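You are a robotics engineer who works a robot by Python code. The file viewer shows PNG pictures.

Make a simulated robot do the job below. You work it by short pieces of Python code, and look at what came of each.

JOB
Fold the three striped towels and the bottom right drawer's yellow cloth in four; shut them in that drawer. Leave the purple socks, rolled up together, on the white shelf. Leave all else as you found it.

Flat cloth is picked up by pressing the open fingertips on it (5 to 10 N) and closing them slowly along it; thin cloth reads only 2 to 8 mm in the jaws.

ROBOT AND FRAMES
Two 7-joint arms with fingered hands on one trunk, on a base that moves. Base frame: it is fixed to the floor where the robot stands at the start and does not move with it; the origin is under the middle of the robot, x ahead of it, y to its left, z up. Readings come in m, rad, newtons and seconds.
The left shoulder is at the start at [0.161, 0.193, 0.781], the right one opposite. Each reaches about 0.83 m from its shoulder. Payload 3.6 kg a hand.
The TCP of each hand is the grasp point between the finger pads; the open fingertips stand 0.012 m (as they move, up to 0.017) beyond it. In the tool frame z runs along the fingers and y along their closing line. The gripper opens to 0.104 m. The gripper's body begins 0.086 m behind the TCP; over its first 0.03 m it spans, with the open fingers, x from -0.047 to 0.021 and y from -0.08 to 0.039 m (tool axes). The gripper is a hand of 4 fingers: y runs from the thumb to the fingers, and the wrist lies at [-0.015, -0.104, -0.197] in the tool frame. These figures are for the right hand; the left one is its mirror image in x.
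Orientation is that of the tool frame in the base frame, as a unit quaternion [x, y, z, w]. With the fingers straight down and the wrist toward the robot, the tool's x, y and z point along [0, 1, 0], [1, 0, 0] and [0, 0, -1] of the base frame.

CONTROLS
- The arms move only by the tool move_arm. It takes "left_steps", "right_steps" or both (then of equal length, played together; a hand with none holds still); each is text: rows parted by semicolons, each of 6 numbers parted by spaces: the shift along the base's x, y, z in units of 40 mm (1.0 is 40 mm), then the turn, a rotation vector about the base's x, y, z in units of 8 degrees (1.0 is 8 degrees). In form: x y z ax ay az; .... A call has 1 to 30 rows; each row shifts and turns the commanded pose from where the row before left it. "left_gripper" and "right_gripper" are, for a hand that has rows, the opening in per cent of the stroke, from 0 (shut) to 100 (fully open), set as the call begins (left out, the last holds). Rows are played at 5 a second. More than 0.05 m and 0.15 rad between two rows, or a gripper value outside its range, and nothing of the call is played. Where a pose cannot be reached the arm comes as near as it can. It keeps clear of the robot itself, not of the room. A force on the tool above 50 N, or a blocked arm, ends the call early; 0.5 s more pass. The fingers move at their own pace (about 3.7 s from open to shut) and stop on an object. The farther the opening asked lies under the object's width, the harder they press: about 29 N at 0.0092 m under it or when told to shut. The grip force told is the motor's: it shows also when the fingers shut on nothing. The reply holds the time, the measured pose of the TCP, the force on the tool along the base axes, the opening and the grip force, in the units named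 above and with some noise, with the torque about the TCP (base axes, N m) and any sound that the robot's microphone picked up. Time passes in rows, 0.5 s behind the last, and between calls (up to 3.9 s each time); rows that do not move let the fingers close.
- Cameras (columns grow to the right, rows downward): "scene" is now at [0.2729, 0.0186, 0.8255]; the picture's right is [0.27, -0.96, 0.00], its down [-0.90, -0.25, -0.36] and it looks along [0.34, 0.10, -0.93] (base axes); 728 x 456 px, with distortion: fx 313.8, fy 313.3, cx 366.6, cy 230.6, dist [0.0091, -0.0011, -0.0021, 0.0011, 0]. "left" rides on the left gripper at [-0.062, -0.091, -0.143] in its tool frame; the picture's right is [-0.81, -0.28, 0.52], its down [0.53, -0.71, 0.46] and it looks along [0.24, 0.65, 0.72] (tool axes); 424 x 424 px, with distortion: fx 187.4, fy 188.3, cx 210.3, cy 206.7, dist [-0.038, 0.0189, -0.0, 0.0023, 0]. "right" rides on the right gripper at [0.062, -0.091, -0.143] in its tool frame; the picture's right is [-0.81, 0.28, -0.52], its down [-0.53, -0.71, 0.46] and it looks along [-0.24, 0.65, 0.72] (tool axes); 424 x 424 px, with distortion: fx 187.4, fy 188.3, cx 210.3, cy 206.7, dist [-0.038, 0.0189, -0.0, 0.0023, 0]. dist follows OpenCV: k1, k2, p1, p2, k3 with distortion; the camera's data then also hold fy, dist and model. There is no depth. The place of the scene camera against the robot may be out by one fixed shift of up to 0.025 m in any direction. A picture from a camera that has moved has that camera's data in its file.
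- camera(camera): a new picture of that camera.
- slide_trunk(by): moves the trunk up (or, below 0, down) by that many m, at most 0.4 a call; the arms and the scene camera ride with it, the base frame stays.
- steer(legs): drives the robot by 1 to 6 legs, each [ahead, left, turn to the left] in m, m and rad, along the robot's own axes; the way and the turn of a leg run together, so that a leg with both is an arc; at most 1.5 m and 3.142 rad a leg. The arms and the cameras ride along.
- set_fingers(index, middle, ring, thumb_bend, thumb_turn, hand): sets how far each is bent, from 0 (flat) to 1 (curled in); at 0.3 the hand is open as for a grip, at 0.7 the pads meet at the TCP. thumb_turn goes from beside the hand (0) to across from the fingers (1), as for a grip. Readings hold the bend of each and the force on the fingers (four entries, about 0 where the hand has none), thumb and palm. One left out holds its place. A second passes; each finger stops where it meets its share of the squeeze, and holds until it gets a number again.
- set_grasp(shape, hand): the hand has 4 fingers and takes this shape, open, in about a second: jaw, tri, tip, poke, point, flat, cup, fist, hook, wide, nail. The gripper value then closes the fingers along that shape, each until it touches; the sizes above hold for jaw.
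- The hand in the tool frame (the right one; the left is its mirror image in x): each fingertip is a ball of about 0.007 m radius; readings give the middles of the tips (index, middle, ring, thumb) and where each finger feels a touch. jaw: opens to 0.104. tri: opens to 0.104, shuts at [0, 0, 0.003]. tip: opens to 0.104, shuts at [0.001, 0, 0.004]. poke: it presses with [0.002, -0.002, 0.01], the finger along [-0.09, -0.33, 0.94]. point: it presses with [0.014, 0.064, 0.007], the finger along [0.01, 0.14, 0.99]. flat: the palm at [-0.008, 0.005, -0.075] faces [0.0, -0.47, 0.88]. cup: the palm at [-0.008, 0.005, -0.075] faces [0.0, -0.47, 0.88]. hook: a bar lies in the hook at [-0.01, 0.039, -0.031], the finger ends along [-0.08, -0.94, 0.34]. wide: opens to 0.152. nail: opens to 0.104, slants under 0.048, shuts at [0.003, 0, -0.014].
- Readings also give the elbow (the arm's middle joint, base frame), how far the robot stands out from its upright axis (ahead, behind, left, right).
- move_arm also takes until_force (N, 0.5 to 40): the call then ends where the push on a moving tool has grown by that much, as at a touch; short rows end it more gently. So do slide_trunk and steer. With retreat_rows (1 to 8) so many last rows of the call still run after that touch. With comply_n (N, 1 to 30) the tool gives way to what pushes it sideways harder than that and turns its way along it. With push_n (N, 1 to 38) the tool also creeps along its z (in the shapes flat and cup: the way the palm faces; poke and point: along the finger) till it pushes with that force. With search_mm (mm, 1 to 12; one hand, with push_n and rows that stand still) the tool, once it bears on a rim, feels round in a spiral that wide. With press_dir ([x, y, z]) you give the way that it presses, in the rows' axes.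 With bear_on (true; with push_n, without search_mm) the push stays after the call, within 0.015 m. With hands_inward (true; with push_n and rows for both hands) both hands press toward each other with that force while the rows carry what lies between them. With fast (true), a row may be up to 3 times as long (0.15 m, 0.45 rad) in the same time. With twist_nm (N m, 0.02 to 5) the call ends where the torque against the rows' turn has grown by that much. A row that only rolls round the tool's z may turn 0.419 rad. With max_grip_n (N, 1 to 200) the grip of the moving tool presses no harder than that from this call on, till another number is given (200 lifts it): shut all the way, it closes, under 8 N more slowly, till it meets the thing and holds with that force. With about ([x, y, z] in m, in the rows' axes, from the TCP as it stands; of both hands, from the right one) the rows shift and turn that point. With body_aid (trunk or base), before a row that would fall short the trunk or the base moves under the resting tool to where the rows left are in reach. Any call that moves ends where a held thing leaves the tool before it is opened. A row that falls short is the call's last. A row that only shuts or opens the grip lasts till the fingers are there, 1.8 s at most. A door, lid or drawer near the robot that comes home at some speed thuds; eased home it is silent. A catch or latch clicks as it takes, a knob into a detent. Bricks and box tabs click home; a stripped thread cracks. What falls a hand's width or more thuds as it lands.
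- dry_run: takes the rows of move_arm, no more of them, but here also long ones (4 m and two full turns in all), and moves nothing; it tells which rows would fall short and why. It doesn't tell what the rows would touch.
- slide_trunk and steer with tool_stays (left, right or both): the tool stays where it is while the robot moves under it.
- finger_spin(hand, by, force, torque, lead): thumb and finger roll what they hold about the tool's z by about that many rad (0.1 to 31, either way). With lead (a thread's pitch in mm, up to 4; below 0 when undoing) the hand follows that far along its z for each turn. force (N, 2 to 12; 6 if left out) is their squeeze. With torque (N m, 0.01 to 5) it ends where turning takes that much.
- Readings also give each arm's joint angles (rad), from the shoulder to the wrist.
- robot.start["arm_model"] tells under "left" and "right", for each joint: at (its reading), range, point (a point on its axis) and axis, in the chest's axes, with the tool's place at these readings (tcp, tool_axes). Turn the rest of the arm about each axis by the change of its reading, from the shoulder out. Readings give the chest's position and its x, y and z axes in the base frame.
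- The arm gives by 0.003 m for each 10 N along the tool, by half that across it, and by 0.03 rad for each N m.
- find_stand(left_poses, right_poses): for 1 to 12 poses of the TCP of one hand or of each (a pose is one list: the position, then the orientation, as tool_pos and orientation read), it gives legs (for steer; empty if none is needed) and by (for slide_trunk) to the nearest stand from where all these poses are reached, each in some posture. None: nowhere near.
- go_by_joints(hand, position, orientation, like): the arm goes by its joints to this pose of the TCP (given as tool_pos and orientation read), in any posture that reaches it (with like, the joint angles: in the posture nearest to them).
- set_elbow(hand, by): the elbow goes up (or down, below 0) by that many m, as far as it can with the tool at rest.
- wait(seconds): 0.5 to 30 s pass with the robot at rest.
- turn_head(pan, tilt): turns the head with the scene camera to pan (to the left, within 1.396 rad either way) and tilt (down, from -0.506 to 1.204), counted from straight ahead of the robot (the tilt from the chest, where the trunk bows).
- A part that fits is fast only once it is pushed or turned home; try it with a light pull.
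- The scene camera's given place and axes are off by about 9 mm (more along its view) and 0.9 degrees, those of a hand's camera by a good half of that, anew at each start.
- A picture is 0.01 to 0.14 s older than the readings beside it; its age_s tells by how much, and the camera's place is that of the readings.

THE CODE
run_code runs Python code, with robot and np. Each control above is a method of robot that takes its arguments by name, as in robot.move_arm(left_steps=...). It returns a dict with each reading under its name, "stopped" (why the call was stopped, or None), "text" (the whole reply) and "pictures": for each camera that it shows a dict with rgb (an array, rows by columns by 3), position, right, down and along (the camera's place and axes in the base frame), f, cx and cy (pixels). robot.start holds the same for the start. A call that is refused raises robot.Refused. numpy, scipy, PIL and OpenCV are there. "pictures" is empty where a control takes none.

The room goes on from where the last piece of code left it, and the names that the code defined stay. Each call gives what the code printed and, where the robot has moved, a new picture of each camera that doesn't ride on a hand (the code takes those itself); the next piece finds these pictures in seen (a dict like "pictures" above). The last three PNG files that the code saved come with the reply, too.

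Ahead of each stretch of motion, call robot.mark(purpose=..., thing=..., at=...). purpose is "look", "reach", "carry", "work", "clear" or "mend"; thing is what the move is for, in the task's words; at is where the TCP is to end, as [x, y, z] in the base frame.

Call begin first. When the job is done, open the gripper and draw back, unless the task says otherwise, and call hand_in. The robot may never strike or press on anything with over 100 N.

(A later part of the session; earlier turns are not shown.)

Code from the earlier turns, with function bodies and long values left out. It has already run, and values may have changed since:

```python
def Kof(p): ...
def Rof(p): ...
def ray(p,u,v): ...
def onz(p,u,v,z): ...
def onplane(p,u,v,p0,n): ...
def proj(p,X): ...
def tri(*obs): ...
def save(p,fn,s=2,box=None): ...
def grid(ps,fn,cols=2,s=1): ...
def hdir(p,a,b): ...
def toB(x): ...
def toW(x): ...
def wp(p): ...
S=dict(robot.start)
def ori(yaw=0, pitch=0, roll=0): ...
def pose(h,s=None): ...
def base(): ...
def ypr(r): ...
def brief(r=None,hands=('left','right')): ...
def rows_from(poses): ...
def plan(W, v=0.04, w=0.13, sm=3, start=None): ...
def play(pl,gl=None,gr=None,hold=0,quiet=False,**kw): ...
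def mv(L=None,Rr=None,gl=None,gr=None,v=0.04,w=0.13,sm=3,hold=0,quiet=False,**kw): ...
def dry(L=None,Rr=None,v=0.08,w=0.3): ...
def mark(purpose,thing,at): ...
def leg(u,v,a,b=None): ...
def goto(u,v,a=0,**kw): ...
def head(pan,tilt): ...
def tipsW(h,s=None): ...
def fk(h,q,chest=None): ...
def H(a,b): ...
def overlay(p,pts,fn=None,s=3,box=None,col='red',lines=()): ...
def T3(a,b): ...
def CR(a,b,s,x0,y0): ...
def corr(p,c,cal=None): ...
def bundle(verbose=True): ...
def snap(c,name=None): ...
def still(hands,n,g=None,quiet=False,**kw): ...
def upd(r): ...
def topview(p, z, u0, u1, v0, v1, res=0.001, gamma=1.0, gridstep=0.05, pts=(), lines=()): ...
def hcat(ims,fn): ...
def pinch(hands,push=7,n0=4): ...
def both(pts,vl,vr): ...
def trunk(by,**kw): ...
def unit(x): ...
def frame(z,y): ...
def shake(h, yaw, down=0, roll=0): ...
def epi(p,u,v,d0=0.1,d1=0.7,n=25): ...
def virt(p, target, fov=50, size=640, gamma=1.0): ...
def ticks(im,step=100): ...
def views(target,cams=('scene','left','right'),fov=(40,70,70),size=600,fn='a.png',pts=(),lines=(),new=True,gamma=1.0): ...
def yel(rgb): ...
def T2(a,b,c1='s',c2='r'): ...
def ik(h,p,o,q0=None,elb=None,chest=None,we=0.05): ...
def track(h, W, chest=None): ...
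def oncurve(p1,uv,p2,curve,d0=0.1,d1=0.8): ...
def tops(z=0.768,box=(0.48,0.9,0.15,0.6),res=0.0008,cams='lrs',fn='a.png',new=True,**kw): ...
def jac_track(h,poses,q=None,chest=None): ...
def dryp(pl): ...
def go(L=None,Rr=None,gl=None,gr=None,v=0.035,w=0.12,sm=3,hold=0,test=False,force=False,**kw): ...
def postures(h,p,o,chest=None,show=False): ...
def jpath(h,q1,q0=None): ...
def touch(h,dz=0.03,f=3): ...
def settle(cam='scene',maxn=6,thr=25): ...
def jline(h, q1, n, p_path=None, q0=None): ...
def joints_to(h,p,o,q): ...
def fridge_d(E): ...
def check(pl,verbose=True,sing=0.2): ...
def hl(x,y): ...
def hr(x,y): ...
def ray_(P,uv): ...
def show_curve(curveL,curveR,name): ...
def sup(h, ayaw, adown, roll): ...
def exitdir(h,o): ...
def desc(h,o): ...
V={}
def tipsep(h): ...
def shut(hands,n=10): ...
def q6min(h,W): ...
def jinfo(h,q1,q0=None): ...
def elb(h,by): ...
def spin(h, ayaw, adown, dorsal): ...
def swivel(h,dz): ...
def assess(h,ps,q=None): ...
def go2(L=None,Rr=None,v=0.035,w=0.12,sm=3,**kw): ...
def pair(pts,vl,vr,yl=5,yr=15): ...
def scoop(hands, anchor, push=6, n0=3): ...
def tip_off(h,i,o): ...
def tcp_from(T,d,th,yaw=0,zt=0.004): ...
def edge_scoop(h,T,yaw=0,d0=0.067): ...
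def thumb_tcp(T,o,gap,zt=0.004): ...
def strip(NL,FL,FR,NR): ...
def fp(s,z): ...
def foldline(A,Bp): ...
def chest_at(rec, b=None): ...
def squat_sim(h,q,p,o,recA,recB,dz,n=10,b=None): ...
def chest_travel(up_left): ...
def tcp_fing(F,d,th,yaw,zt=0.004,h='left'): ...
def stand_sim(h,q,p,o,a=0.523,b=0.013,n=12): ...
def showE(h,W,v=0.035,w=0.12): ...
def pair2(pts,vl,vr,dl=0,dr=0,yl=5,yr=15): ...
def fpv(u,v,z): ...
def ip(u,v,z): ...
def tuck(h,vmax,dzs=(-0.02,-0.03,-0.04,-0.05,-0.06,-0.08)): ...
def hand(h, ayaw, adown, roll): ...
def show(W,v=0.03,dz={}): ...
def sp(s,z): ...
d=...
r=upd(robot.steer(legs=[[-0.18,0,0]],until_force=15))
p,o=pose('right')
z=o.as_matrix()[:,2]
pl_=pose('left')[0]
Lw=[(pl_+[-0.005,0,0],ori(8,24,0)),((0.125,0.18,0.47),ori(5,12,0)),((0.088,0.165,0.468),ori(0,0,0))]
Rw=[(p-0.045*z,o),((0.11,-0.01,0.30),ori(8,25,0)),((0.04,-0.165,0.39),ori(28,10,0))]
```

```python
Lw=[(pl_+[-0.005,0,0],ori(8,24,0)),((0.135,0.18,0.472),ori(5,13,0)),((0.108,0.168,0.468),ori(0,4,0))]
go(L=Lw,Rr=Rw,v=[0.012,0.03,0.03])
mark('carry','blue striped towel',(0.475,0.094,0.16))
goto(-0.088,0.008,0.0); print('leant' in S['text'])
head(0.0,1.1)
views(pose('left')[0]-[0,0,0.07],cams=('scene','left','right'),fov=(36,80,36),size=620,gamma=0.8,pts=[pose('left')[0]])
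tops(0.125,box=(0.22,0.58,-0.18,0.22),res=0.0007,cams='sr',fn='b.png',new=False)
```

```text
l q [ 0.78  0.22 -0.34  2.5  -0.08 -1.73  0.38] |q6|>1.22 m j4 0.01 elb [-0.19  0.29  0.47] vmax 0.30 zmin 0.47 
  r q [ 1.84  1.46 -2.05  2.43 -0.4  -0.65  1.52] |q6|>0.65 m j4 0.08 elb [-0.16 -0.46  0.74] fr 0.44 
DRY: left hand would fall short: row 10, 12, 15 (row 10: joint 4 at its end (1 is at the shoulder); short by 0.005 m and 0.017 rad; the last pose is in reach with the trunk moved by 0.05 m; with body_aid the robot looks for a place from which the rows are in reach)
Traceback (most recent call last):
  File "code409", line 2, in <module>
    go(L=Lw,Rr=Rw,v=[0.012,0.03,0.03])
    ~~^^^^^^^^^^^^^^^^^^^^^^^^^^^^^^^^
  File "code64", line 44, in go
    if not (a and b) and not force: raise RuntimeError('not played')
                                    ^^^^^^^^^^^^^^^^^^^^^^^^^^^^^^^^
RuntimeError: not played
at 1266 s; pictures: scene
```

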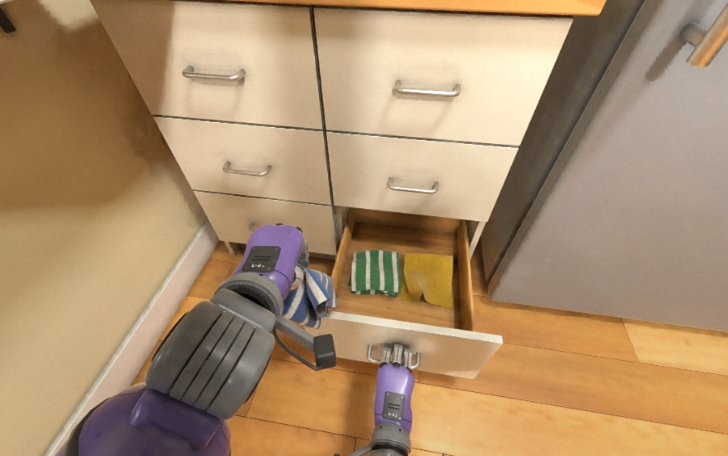

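```python
for Lw in ([(pl_+[-0.005,0,0],ori(8,24,0)),((0.14,0.18,0.468),ori(5,10,0)),((0.11,0.168,0.463),ori(0,-1,0))],
           [(pl_+[-0.005,0,0],ori(8,24,0)),((0.14,0.18,0.462),ori(5,8,0)),((0.11,0.168,0.458),ori(0,-3,0))]):
    if go(L=Lw,Rr=Rw,v=[0.012,0.03,0.03],test=True): break
go(L=Lw,Rr=Rw,v=[0.012,0.03,0.03])
mark('carry','blue striped towel',(0.475,0.094,0.16))
goto(-0.088,0.008,0.0); print('leant' in S['text'])
head(0.0,1.1)
views(pose('left')[0]-[0,0,0.07],cams=('scene','left','right'),fov=(36,80,36),size=620,gamma=0.8,pts=[pose('left')[0]])
tops(0.125,box=(0.22,0.58,-0.18,0.22),res=0.0007,cams='sr',fn='b.png',new=False)
```

```text
l q [ 0.82  0.22 -0.32  2.49 -0.02 -1.81  0.38] |q6|>1.22 m j4 0.02 elb [-0.18  0.29  0.47] vmax 0.30 zmin 0.47 
  r q [ 1.84  1.46 -2.05  2.43 -0.4  -0.65  1.52] |q6|>0.65 m j4 0.08 elb [-0.16 -0.46  0.74] fr 0.44 
test True True
  l q [ 0.82  0.22 -0.32  2.49 -0.02 -1.81  0.38] |q6|>1.22 m j4 0.02 elb [-0.18  0.29  0.47] vmax 0.30 zmin 0.47 
  r q [ 1.84  1.46 -2.05  2.43 -0.4  -0.65  1.52] |q6|>0.65 m j4 0.08 elb [-0.16 -0.46  0.74] fr 0.44 
t 1270.5 stopped None base [-0.3622  0.0372  0.001 ] chest [-0.2181  0.0372  0.7946] trunk [-0.011, 0.526]
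  left [0.1094 0.1675 0.4629] ypr [ 0.  -1.1 -0. ] F [ 0.3  0.7 -0.6] gap 0.0 grip 28.7 ff [0.1, 0.0, 0.0, 0.0, 0.0, 0.1] elb [-0.18  0.29  0.47]
  right [ 0.0414 -0.1649  0.395 ] ypr [27.9 10.4  0.2] F [-1.5 -1.2  0.5] gap 0.0309 grip 0.0 ff [0.0, 0.1, 0.1, 0.0, 0.0, 0.1] elb [-0.16 -0.46  0.74]
t 1272.7 stopped None base [-0.0902  0.0065 -0.004 ] chest [0.058  0.0064 0.7946] trunk [-0.011, 0.525]
  left [0.3859 0.1346 0.4633] ypr [-0.3 -1.1 -0. ] F [ 0.5  0.4 -0.4] gap 0.0 grip 29.1 ff [0.1, 0.0, 0.1, 0.0, 0.0, 0.0] elb [0.1  0.26 0.47]
  right [ 0.316  -0.1977  0.3951] ypr [27.5 10.4  0.2] F [-0.5 -1.   0.4] gap 0.0309 grip 0.1 ff [0.0, 0.0, 0.0, 0.0, 0.0, 0.0] elb [ 0.12 -0.49  0.74]
False
at 1274 s; pictures: scene, a.png, b.png
```

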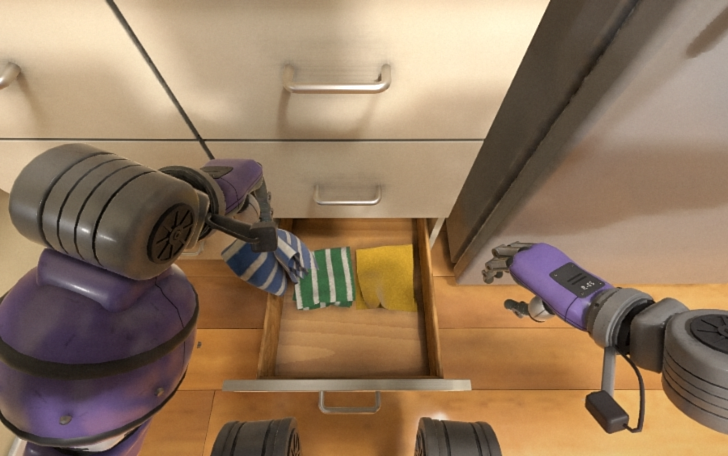

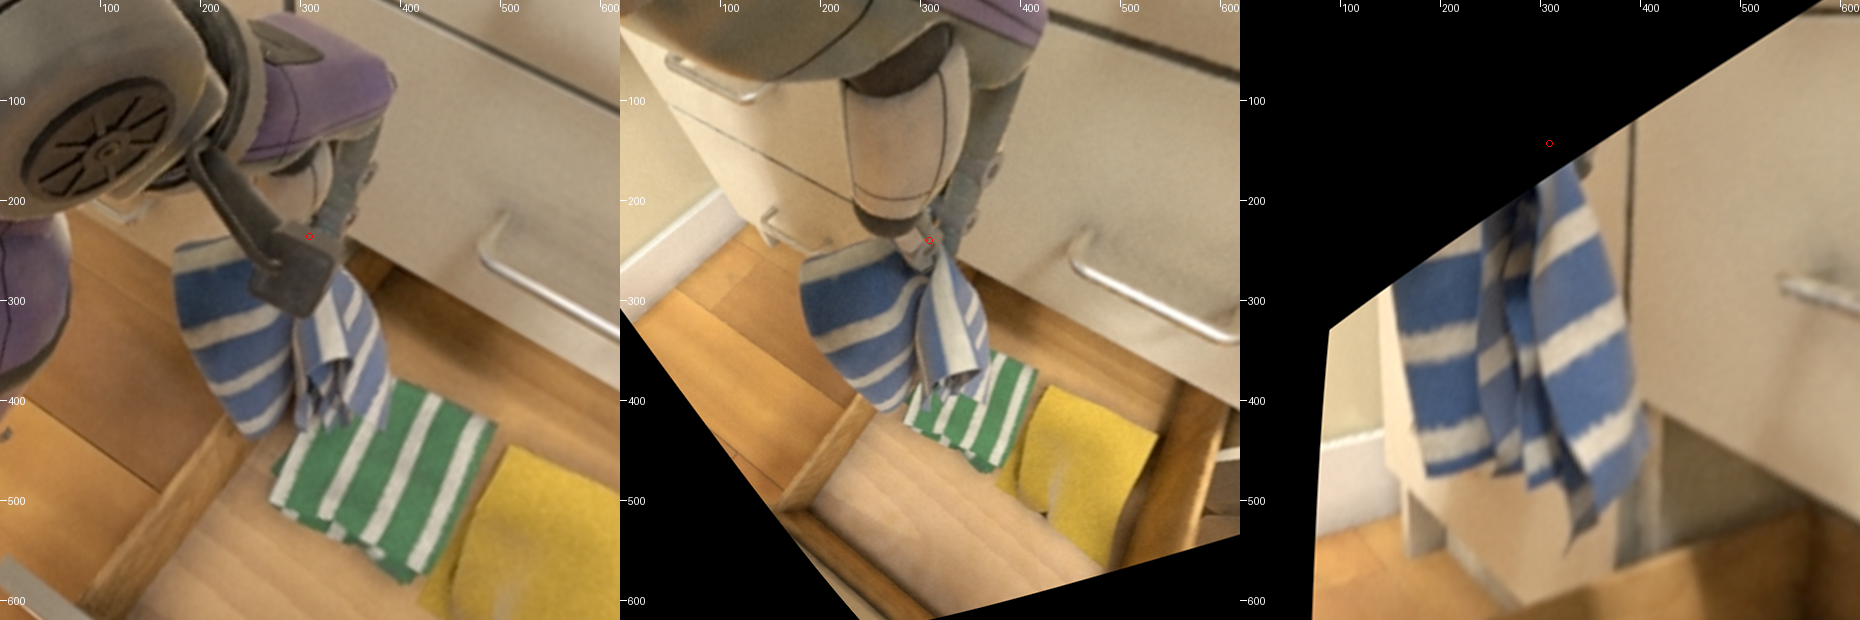

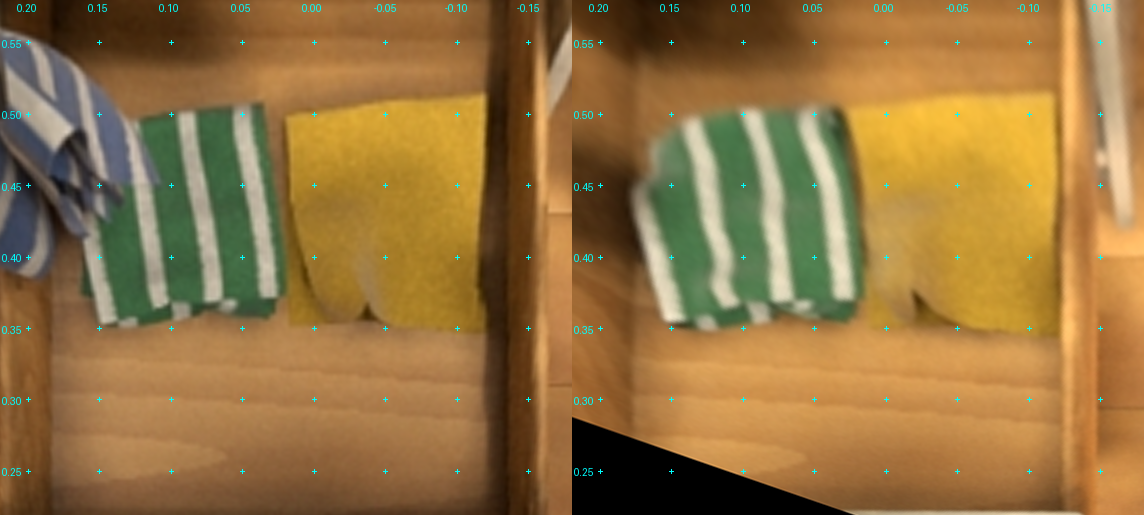

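```python
p=pose('left')[0]
for n_,obs in [('ridge right',((V['s'],347,360),(V['l'],360,368))),('ridge left',((V['s'],175,262),(V['l'],182,265))),('outer finger-side corner',((V['s'],386,431),(V['l'],366,404),(V['r'],372,505))),
   ('lowest',((V['s'],355,428),(V['l'],338,412),(V['r'],326,553))),('thumb-side bottom',((V['s'],255,440),(V['l'],272,412),(V['r'],188,477))),('outer thumb corner',((V['s'],298,432),(V['l'],305,410),(V['r'],256,475)))]:
    X,e=tri(*obs); print(n_,np.round(X-p,3),e)
```

```text
ridge right [-0.044 -0.051  0.006] [0.0012, 0.0012]
ridge left [-0.04   0.049 -0.012] [0.0009, 0.0009]
outer finger-side corner [-0.012 -0.061 -0.131] [0.0005, 0.0029, 0.0026]
lowest [-0.019 -0.043 -0.157] [0.0078, 0.0068, 0.0016]
thumb-side bottom [-0.059 -0.005 -0.13 ] [0.0013, 0.002, 0.0018]
outer thumb corner [-0.043 -0.024 -0.125] [0.0027, 0.0025, 0.002]
at 1274 s; pictures: none, as the robot has not moved
```

```python
vL=0.09
Lw=[((0.325,0.10,0.38),ori(0,0,0)),((0.29,vL,0.30),ori(0,4,0)),((0.30,vL,0.277),ori(0,4,0)),((0.34,vL,0.258),ori(0,3,0)),((0.385,vL,0.238),ori(0,0,0))]
Lw2=[((0.43,vL,0.205),ori(0,-5,0)),((0.465,vL,0.16),ori(0,-10,0)),((0.495,vL,0.16),ori(0,0,0))]
if go(L=Lw+Lw2,test=True):
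    go(L=Lw,v=[0.022,0.018,0.01,0.011,0.011])
    views([0.34,vL,0.16],cams=('scene','left','right'),fov=(26,66,34),size=620,gamma=0.8)
```

```text
l q [ 0.99  0.08 -0.49  1.14 -0.25 -0.69  0.67] |q6|>0.69 m j4 0.02 elb [0.15 0.21 0.48] vmax 0.27 zmin 0.47 
test True True
  l q [ 0.63  0.22 -0.51  1.83 -0.3  -1.    0.67] |q6|>0.98 m j4 0.02 elb [0.03 0.25 0.47] vmax 0.27 zmin 0.47 
t 1280.8 stopped None base [-0.0925  0.0052 -0.004 ] chest [0.0587 0.0063 0.7945] trunk [-0.011, 0.525]
  left [0.3841 0.09   0.2379] ypr [-0.1  0.2  0.1] F [ 0.3  0.6 -0.4] gap 0.0 grip 29.1 ff [0.0, 0.1, 0.0, 0.0, 0.0, 0.1] elb [0.1  0.32 0.49]
at 1281 s; pictures: scene, a.png
```

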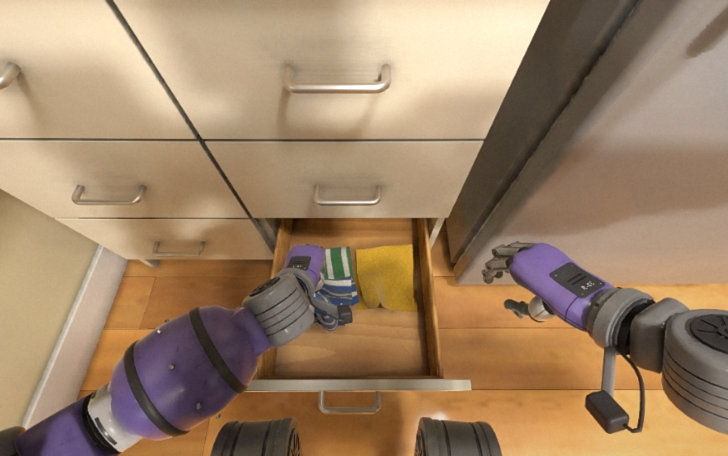

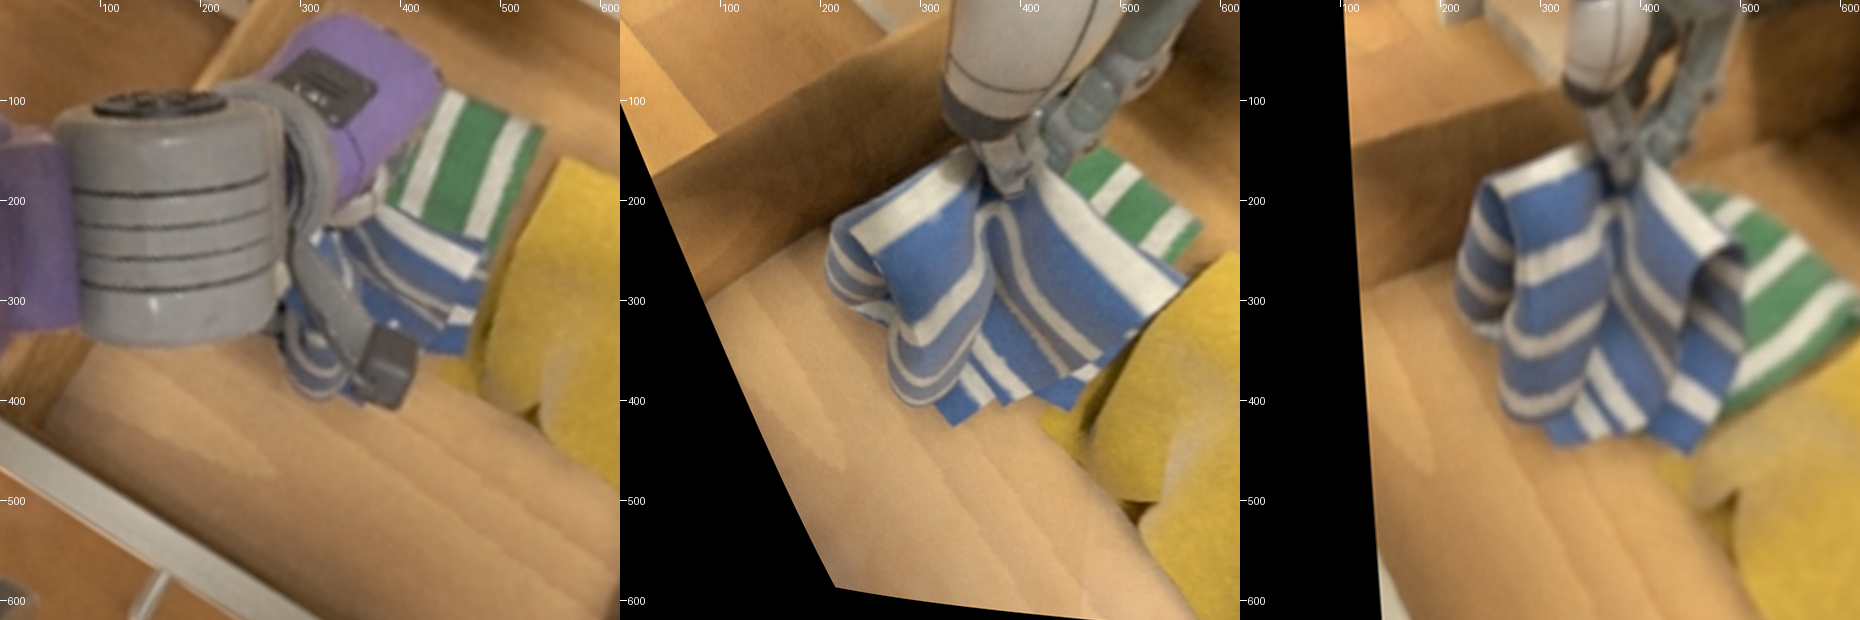

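```python
mark('mend','blue striped towel: open the cupped wing',(0.30,vL,0.30))
Lw=[((0.375,vL,0.28),ori(0,-10,0)),((0.34,vL-0.005,0.305),ori(0,-25,0)),((0.305,vL-0.005,0.30),ori(0,-35,0))]
if go(L=Lw,test=True):
    go(L=Lw,v=0.014,w=0.09,hold=3)
    views([0.30,vL,0.22],cams=('scene','left','right'),fov=(30,70,38),size=620,gamma=0.8)
```

```text
l q [ 0.99  0.45 -0.79  1.98  0.41 -1.73  0.88] |q6|>1.15 m j6 0.28 elb [0.14 0.31 0.5 ] vmax 0.33 zmin 0.49 
test True True
  l q [ 0.99  0.45 -0.79  1.98  0.41 -1.73  0.88] |q6|>1.13 m j6 0.28 elb [0.14 0.31 0.5 ] vmax 0.33 zmin 0.49 
t 1284.0 stopped None base [-0.0925  0.0052 -0.004 ] chest [0.0586 0.0064 0.7949] trunk [-0.011, 0.525]
  left [0.3054 0.0855 0.2996] ypr [ -0.1 -35.1  -0.2] F [-0.   0.7 -0.9] gap 0.0 grip 29.1 ff [0.0, 0.0, 0.0, 0.1, 0.1, 0.1] elb [0.14 0.31 0.5 ]
at 1285 s; pictures: scene, a.png
```

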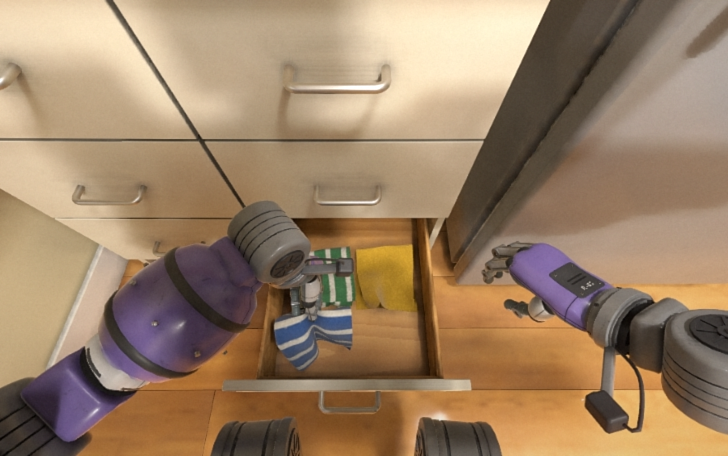

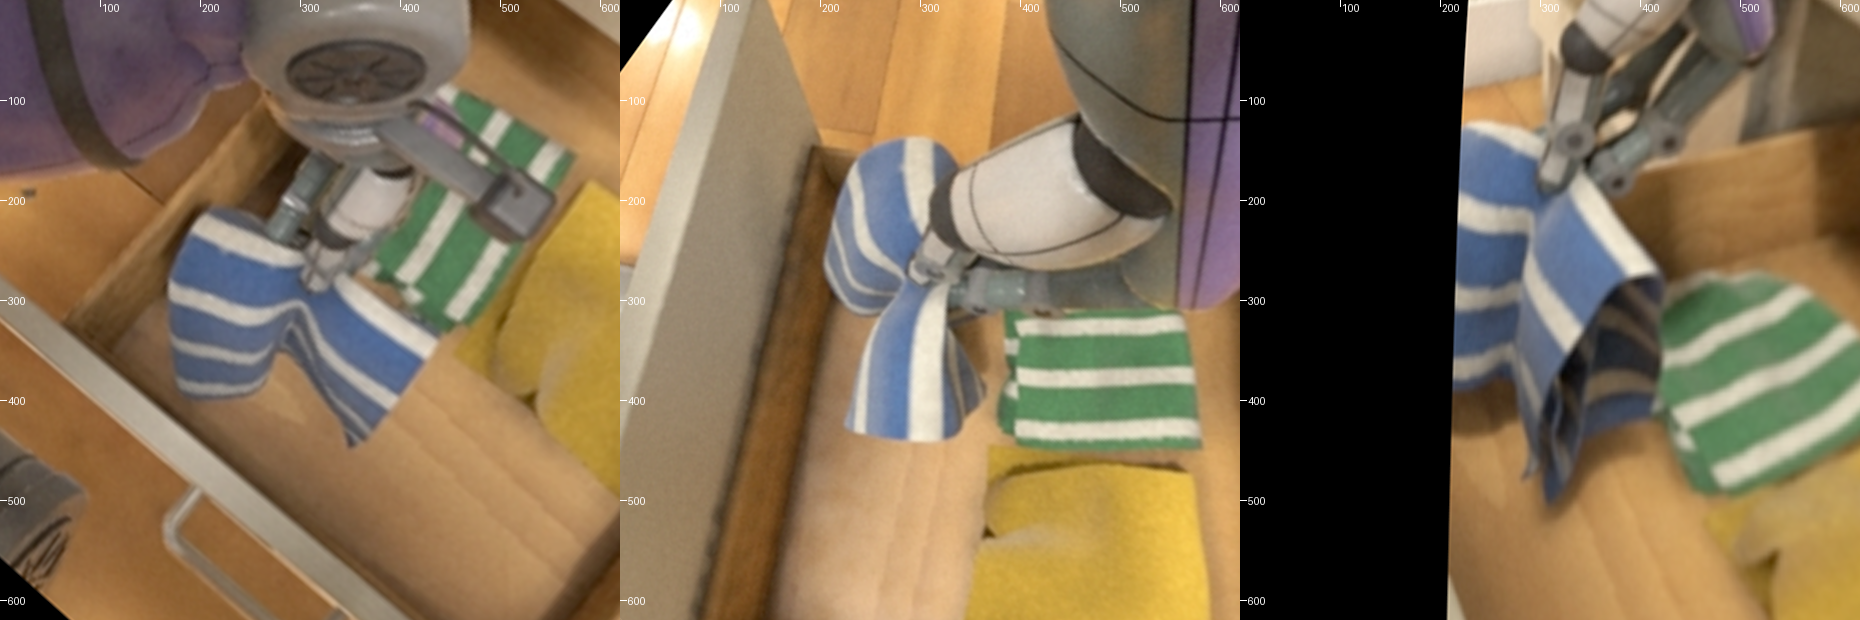

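```python
mark('carry','blue striped towel',(0.465,vL,0.158))
vL=0.087
Lw=[((0.305,vL,0.275),ori(0,-35,0)),((0.328,vL,0.255),ori(0,-34,0)),((0.355,vL,0.235),ori(0,-29,0)),((0.388,vL,0.212),ori(0,-22,0))]
if go(L=Lw,test=True):
    go(L=Lw,v=0.010,w=0.09,until_force=8)
    views([0.34,vL,0.16],cams=('scene','left','right'),fov=(26,70,34),size=620,gamma=0.8)
```

```text
l q [ 1.04  0.37 -0.83  1.59  0.22 -1.28  0.81] |q6|>1.28 m j6 0.32 elb [0.15 0.29 0.49] vmax 0.31 zmin 0.49 
test True True
  l q [ 1.04  0.37 -0.83  1.58  0.22 -1.28  0.81] |q6|>1.28 m j6 0.29 elb [0.15 0.29 0.49] vmax 0.31 zmin 0.49 
t 1290.7 stopped None base [-0.0925  0.0052 -0.004 ] chest [0.0586 0.0064 0.7949] trunk [-0.011, 0.525]
  left [0.3872 0.0872 0.2121] ypr [  0.  -22.4   0.4] F [ 0.   0.8 -0.5] gap 0.0 grip 29.4 ff [0.0, 0.1, 0.0, 0.1, 0.0, 0.0] elb [0.15 0.29 0.49]
at 1291 s; pictures: scene, a.png
```

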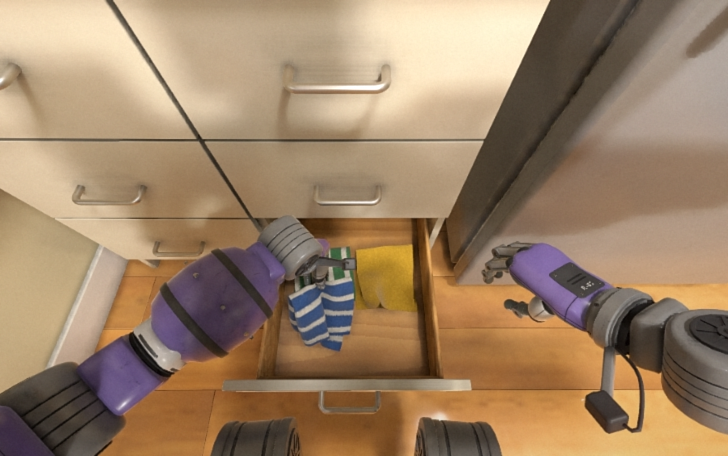

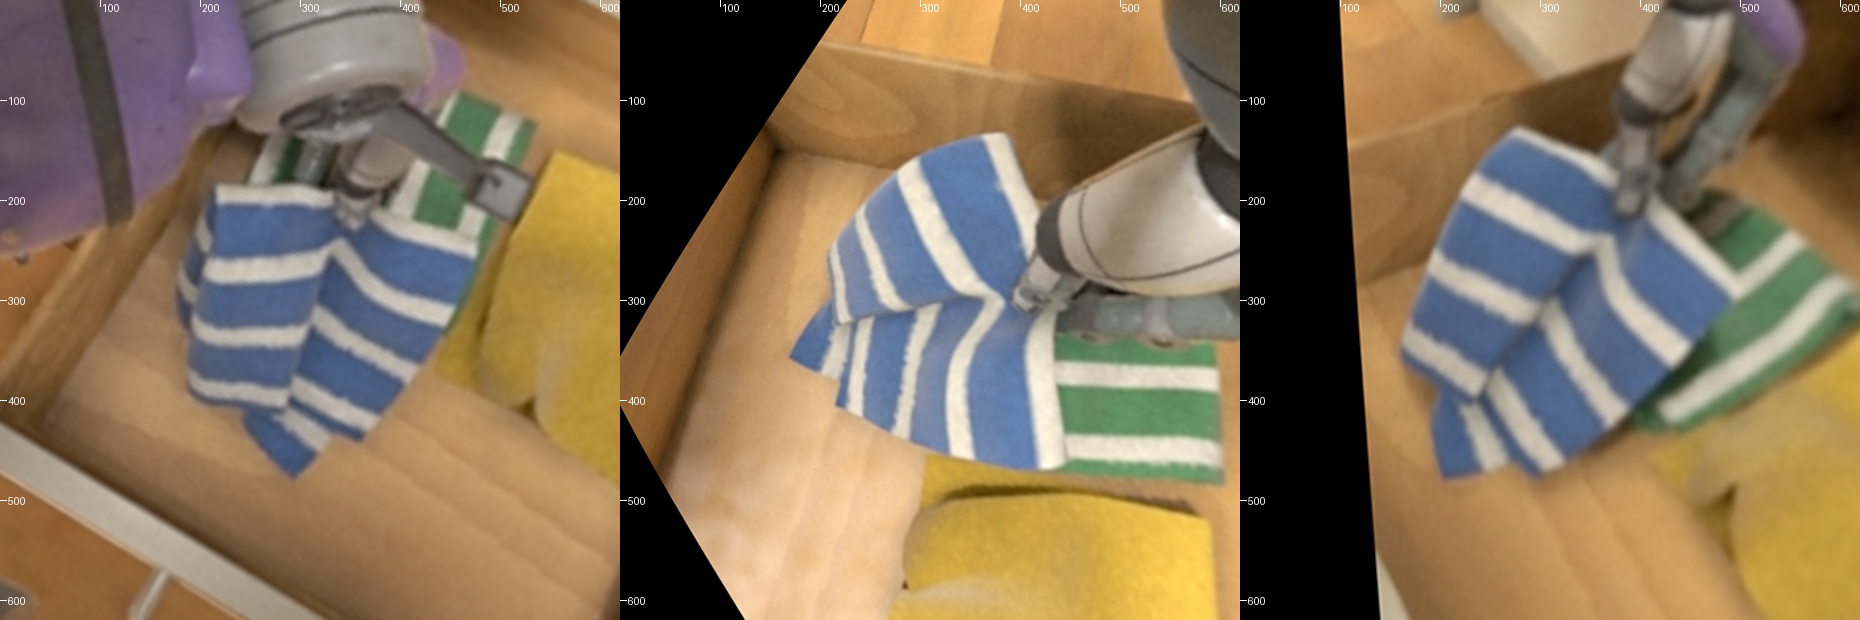

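```python
for n_,obs in [('inner corner',((V['s'],295,477),(V['l'],170,357),(V['r'],205,479))),('outer top corner',((V['s'],362,441),(V['l'],216,405),(V['r'],303,477))),
   ('valley hem',((V['s'],288,412),(V['l'],214,325),(V['r'],247,400))),('left hem',((V['s'],190,392),(V['l'],208,262),(V['r'],161,352))),('ridge left',((V['s'],217,186),(V['l'],375,134),(V['r'],272,128))),('ridge right',((V['s'],478,245),(V['l'],437,468),(V['r'],497,287)))]:
    X,e=tri(*obs); print(n_,np.round(X,3),e)
views([0.30,0.085,0.135],cams=('scene','left','right'),fov=(13,36,17),size=640,gamma=0.7)
```

```text
inner corner [0.265 0.052 0.12 ] [0.0007, 0.001, 0.0008]
outer top corner [0.301 0.03  0.123] [0.0009, 0.0026, 0.0034]
valley hem [0.292 0.07  0.141] [0.0017, 0.0031, 0.0047]
left hem [0.274 0.117 0.134] [0.0052, 0.0065, 0.0015]
ridge left [0.355 0.149 0.22 ] [0.0017, 0.0012, 0.0009]
ridge right [0.401 0.027 0.2  ] [0.0007, 0.0018, 0.0024]
at 1291 s; pictures: a.png
```

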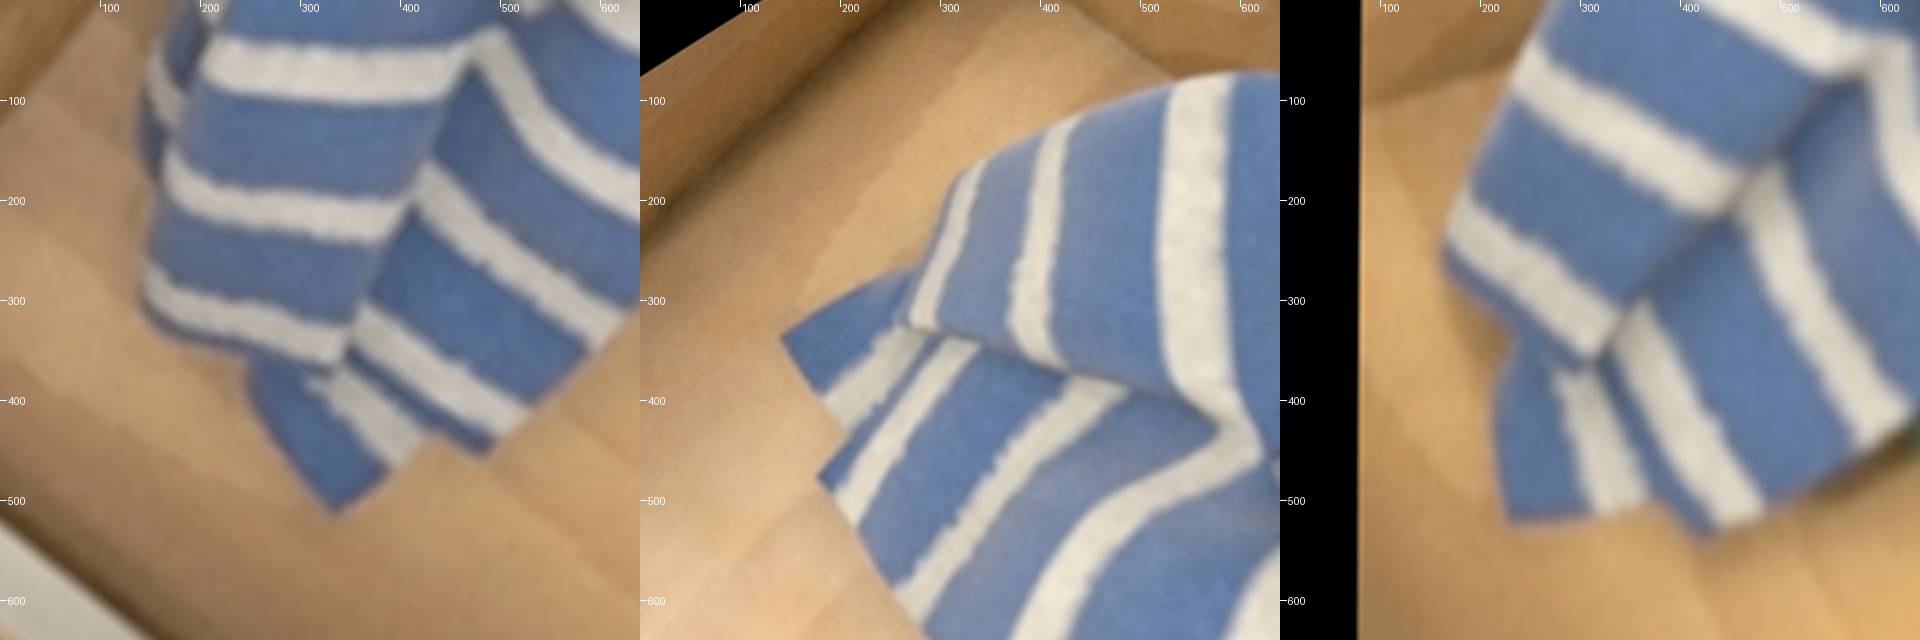

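```python
vL=0.09
go(L=[((0.412,vL,0.183),ori(2,-17,0)),((0.428,vL,0.158),ori(3,-13,0))],v=0.010,w=0.08,until_force=6)
mark('clear','blue striped towel',(0.40,0.05,0.27))
go(L=[((0.443,vL,0.156),ori(2,-8,0)),((0.46,vL,0.158),ori(0,-3,0))],gl=33,v=0.004,sm=1,hold=2)
views([0.37,0.085,0.135],cams=('scene','left','right'),fov=(22,66,30),size=620,gamma=0.8)
```

```text
l q [ 1.05  0.28 -0.82  1.3   0.03 -0.98  0.89] |q6|>0.98 m j2 0.68 elb [0.16 0.26 0.49] vmax 0.29 zmin 0.49 
t 1294.1 stopped None base [-0.0925  0.0052 -0.004 ] chest [0.0586 0.0064 0.7948] trunk [-0.011, 0.525]
  left [0.4285 0.0903 0.1573] ypr [  3.1 -12.8  -0.4] F [-0.   0.4 -0.4] gap 0.0 grip 29.0 ff [0.0, 0.0, 0.0, 0.1, 0.0, 0.1] elb [0.16 0.27 0.49]
  l q [ 1.05  0.28 -0.84  1.25 -0.14 -0.81  0.97] |q6|>0.81 m j2 0.68 elb [0.16 0.26 0.49] vmax 0.27 zmin 0.49 
t 1296.4 stopped None base [-0.0925  0.0052 -0.004 ] chest [0.0586 0.0064 0.7948] trunk [-0.011, 0.525]
  left [0.46   0.0894 0.1583] ypr [ 0.  -3.   0.1] F [ 0.1  0.4 -0.4] gap 0.0356 grip 0.0 ff [0.0, 0.0, 0.0, 0.1, 0.1, 0.0] elb [0.16 0.26 0.48]
at 1296 s; pictures: scene, a.png
```

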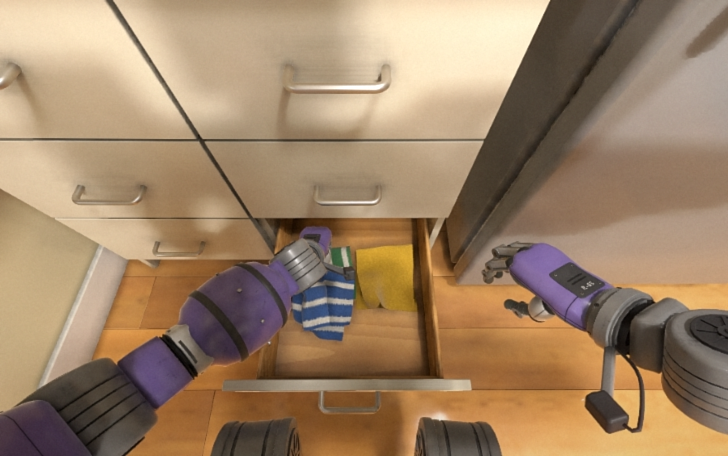

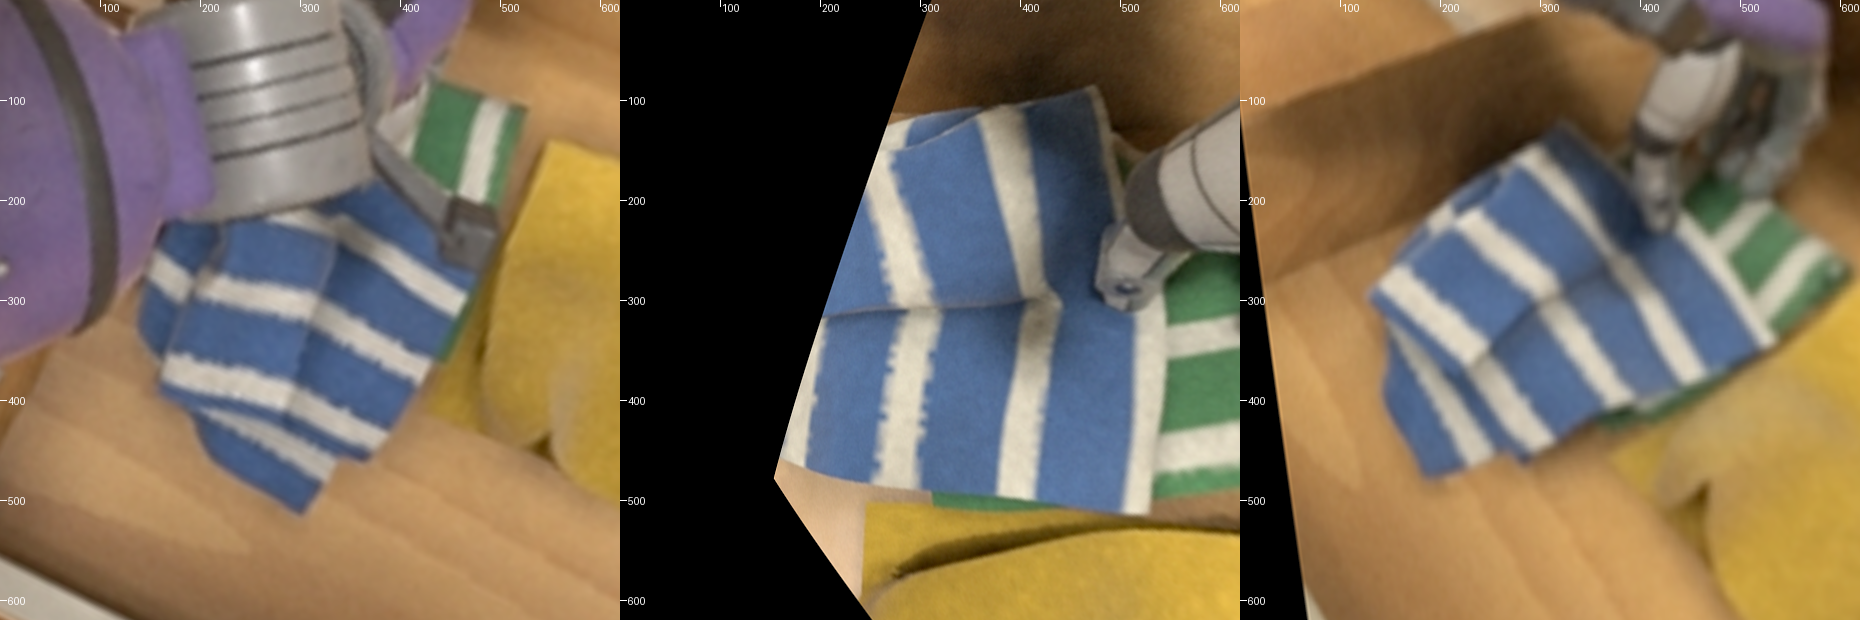

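```python
go(L=[((0.452,vL,0.185),None),((0.40,vL+0.02,0.24),ori(0,-3,0)),((0.34,0.13,0.31),ori(-5,-5,0))],v=[0.012,0.022,0.025])
views([0.36,0.085,0.135],cams=('scene','left','right'),fov=(22,45,28),size=620,gamma=0.8)
tops(0.13,box=(0.24,0.52,-0.03,0.21),res=0.00045,cams='slr',fn='b.png',new=False)
```

```text
l q [ 0.77  0.69 -0.77  2.2  -0.02 -1.27  0.92] |q6|>0.83 m j4 0.31 elb [0.08 0.38 0.53] vmax 0.38 zmin 0.49 
t 1299.3 stopped None base [-0.0925  0.0052 -0.004 ] chest [0.0587 0.0063 0.7944] trunk [-0.011, 0.525]
  left [0.3395 0.1297 0.3103] ypr [-4.8 -5.1 -0.3] F [ 0.5  0.8 -0.4] gap 0.0356 grip 0.1 ff [0.1, 0.0, 0.1, 0.0, 0.0, 0.0] elb [0.08 0.38 0.52]
at 1299 s; pictures: scene, a.png, b.png
```

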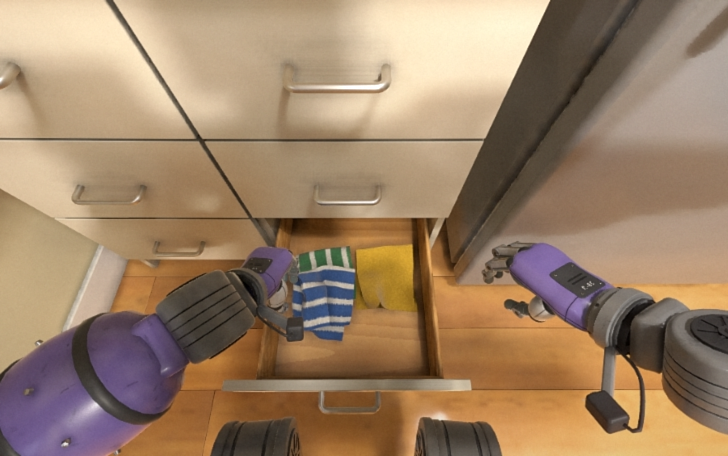

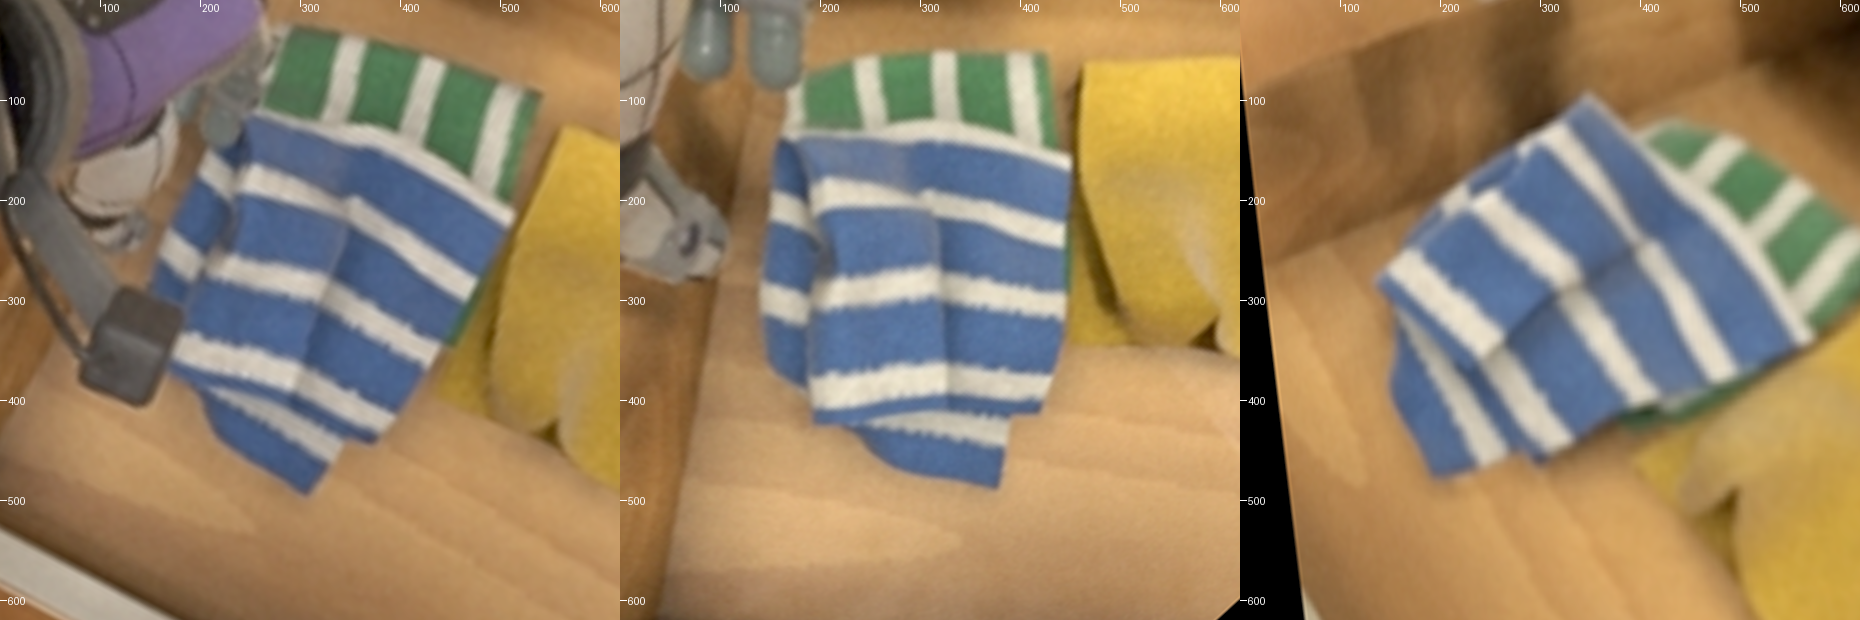

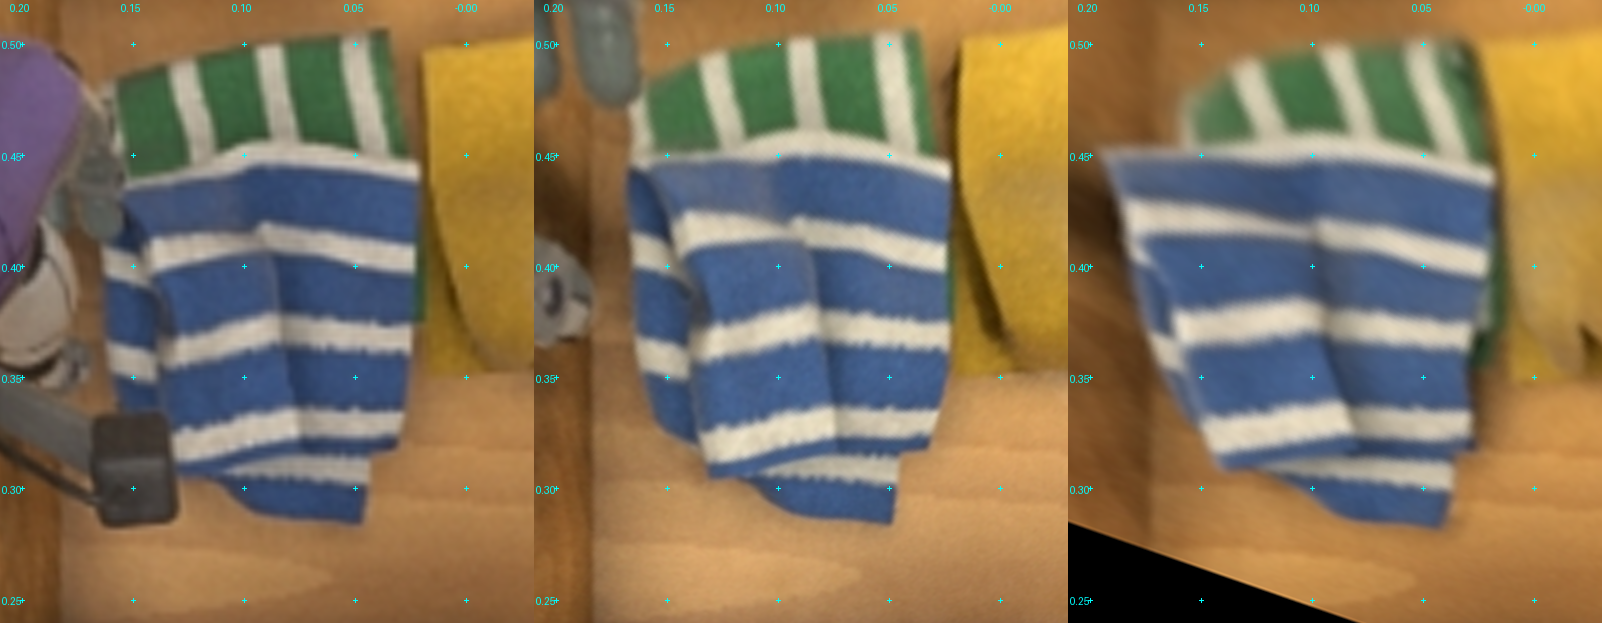

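```python
for n_,obs in [('top hem left',((V['l'],194,424),(V['r'],137,283))),('A crease',((V['s'],298,378),(V['l'],326,380),(V['r'],252,343))),('B crease',((V['s'],322,293),(V['l'],322,281),(V['r'],322,268))),('C crease',((V['s'],349,208),(V['l'],303,197),(V['r'],402,247))),
   ('B left',((V['s'],210,265),(V['l'],192,293),(V['r'],238,203))),('C left',((V['s'],243,178),(V['l'],190,193),(V['r'],308,135))),('ridge left',((V['s'],250,112),(V['l'],160,135),(V['r'],346,93))),('ridge right',((V['s'],515,212),(V['l'],451,157),(V['r'],572,338))),
   ('top hem right',((V['s'],376,443),(V['l'],419,413),(V['r'],300,466))),('inner corner',((V['s'],307,496),(V['l'],378,489),(V['r'],192,480))),('B right',((V['s'],433,356),(V['l'],443,305),(V['r'],400,405)))]:
    X,e=tri(*obs); print(n_,np.round(X,3),e)
views([0.33,0.10,0.135],cams=('scene','left','right'),fov=(11,24,14),size=620,gamma=0.7)
```

```text
top hem left [0.304 0.128 0.143] [0.0012, 0.0012]
A crease [0.327 0.074 0.146] [0.0007, 0.0011, 0.0005]
B crease [0.363 0.08  0.163] [0.0006, 0.0009, 0.0003]
C crease [0.412 0.092 0.138] [0.0014, 0.0025, 0.0014]
B left [0.354 0.132 0.159] [0.0025, 0.0022, 0.0011]
C left [0.391 0.135 0.177] [0.0024, 0.0028, 0.0004]
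ridge left [0.419 0.149 0.177] [0.0044, 0.0048, 0.0005]
ridge right [0.449 0.022 0.125] [0.0004, 0.001, 0.0014]
top hem right [0.321 0.031 0.12 ] [0.0005, 0.001, 0.0006]
inner corner [0.285 0.048 0.12 ] [0.0008, 0.0, 0.0008]
B right [0.365 0.026 0.136] [0.0006, 0.0017, 0.0023]
at 1299 s; pictures: a.png
```

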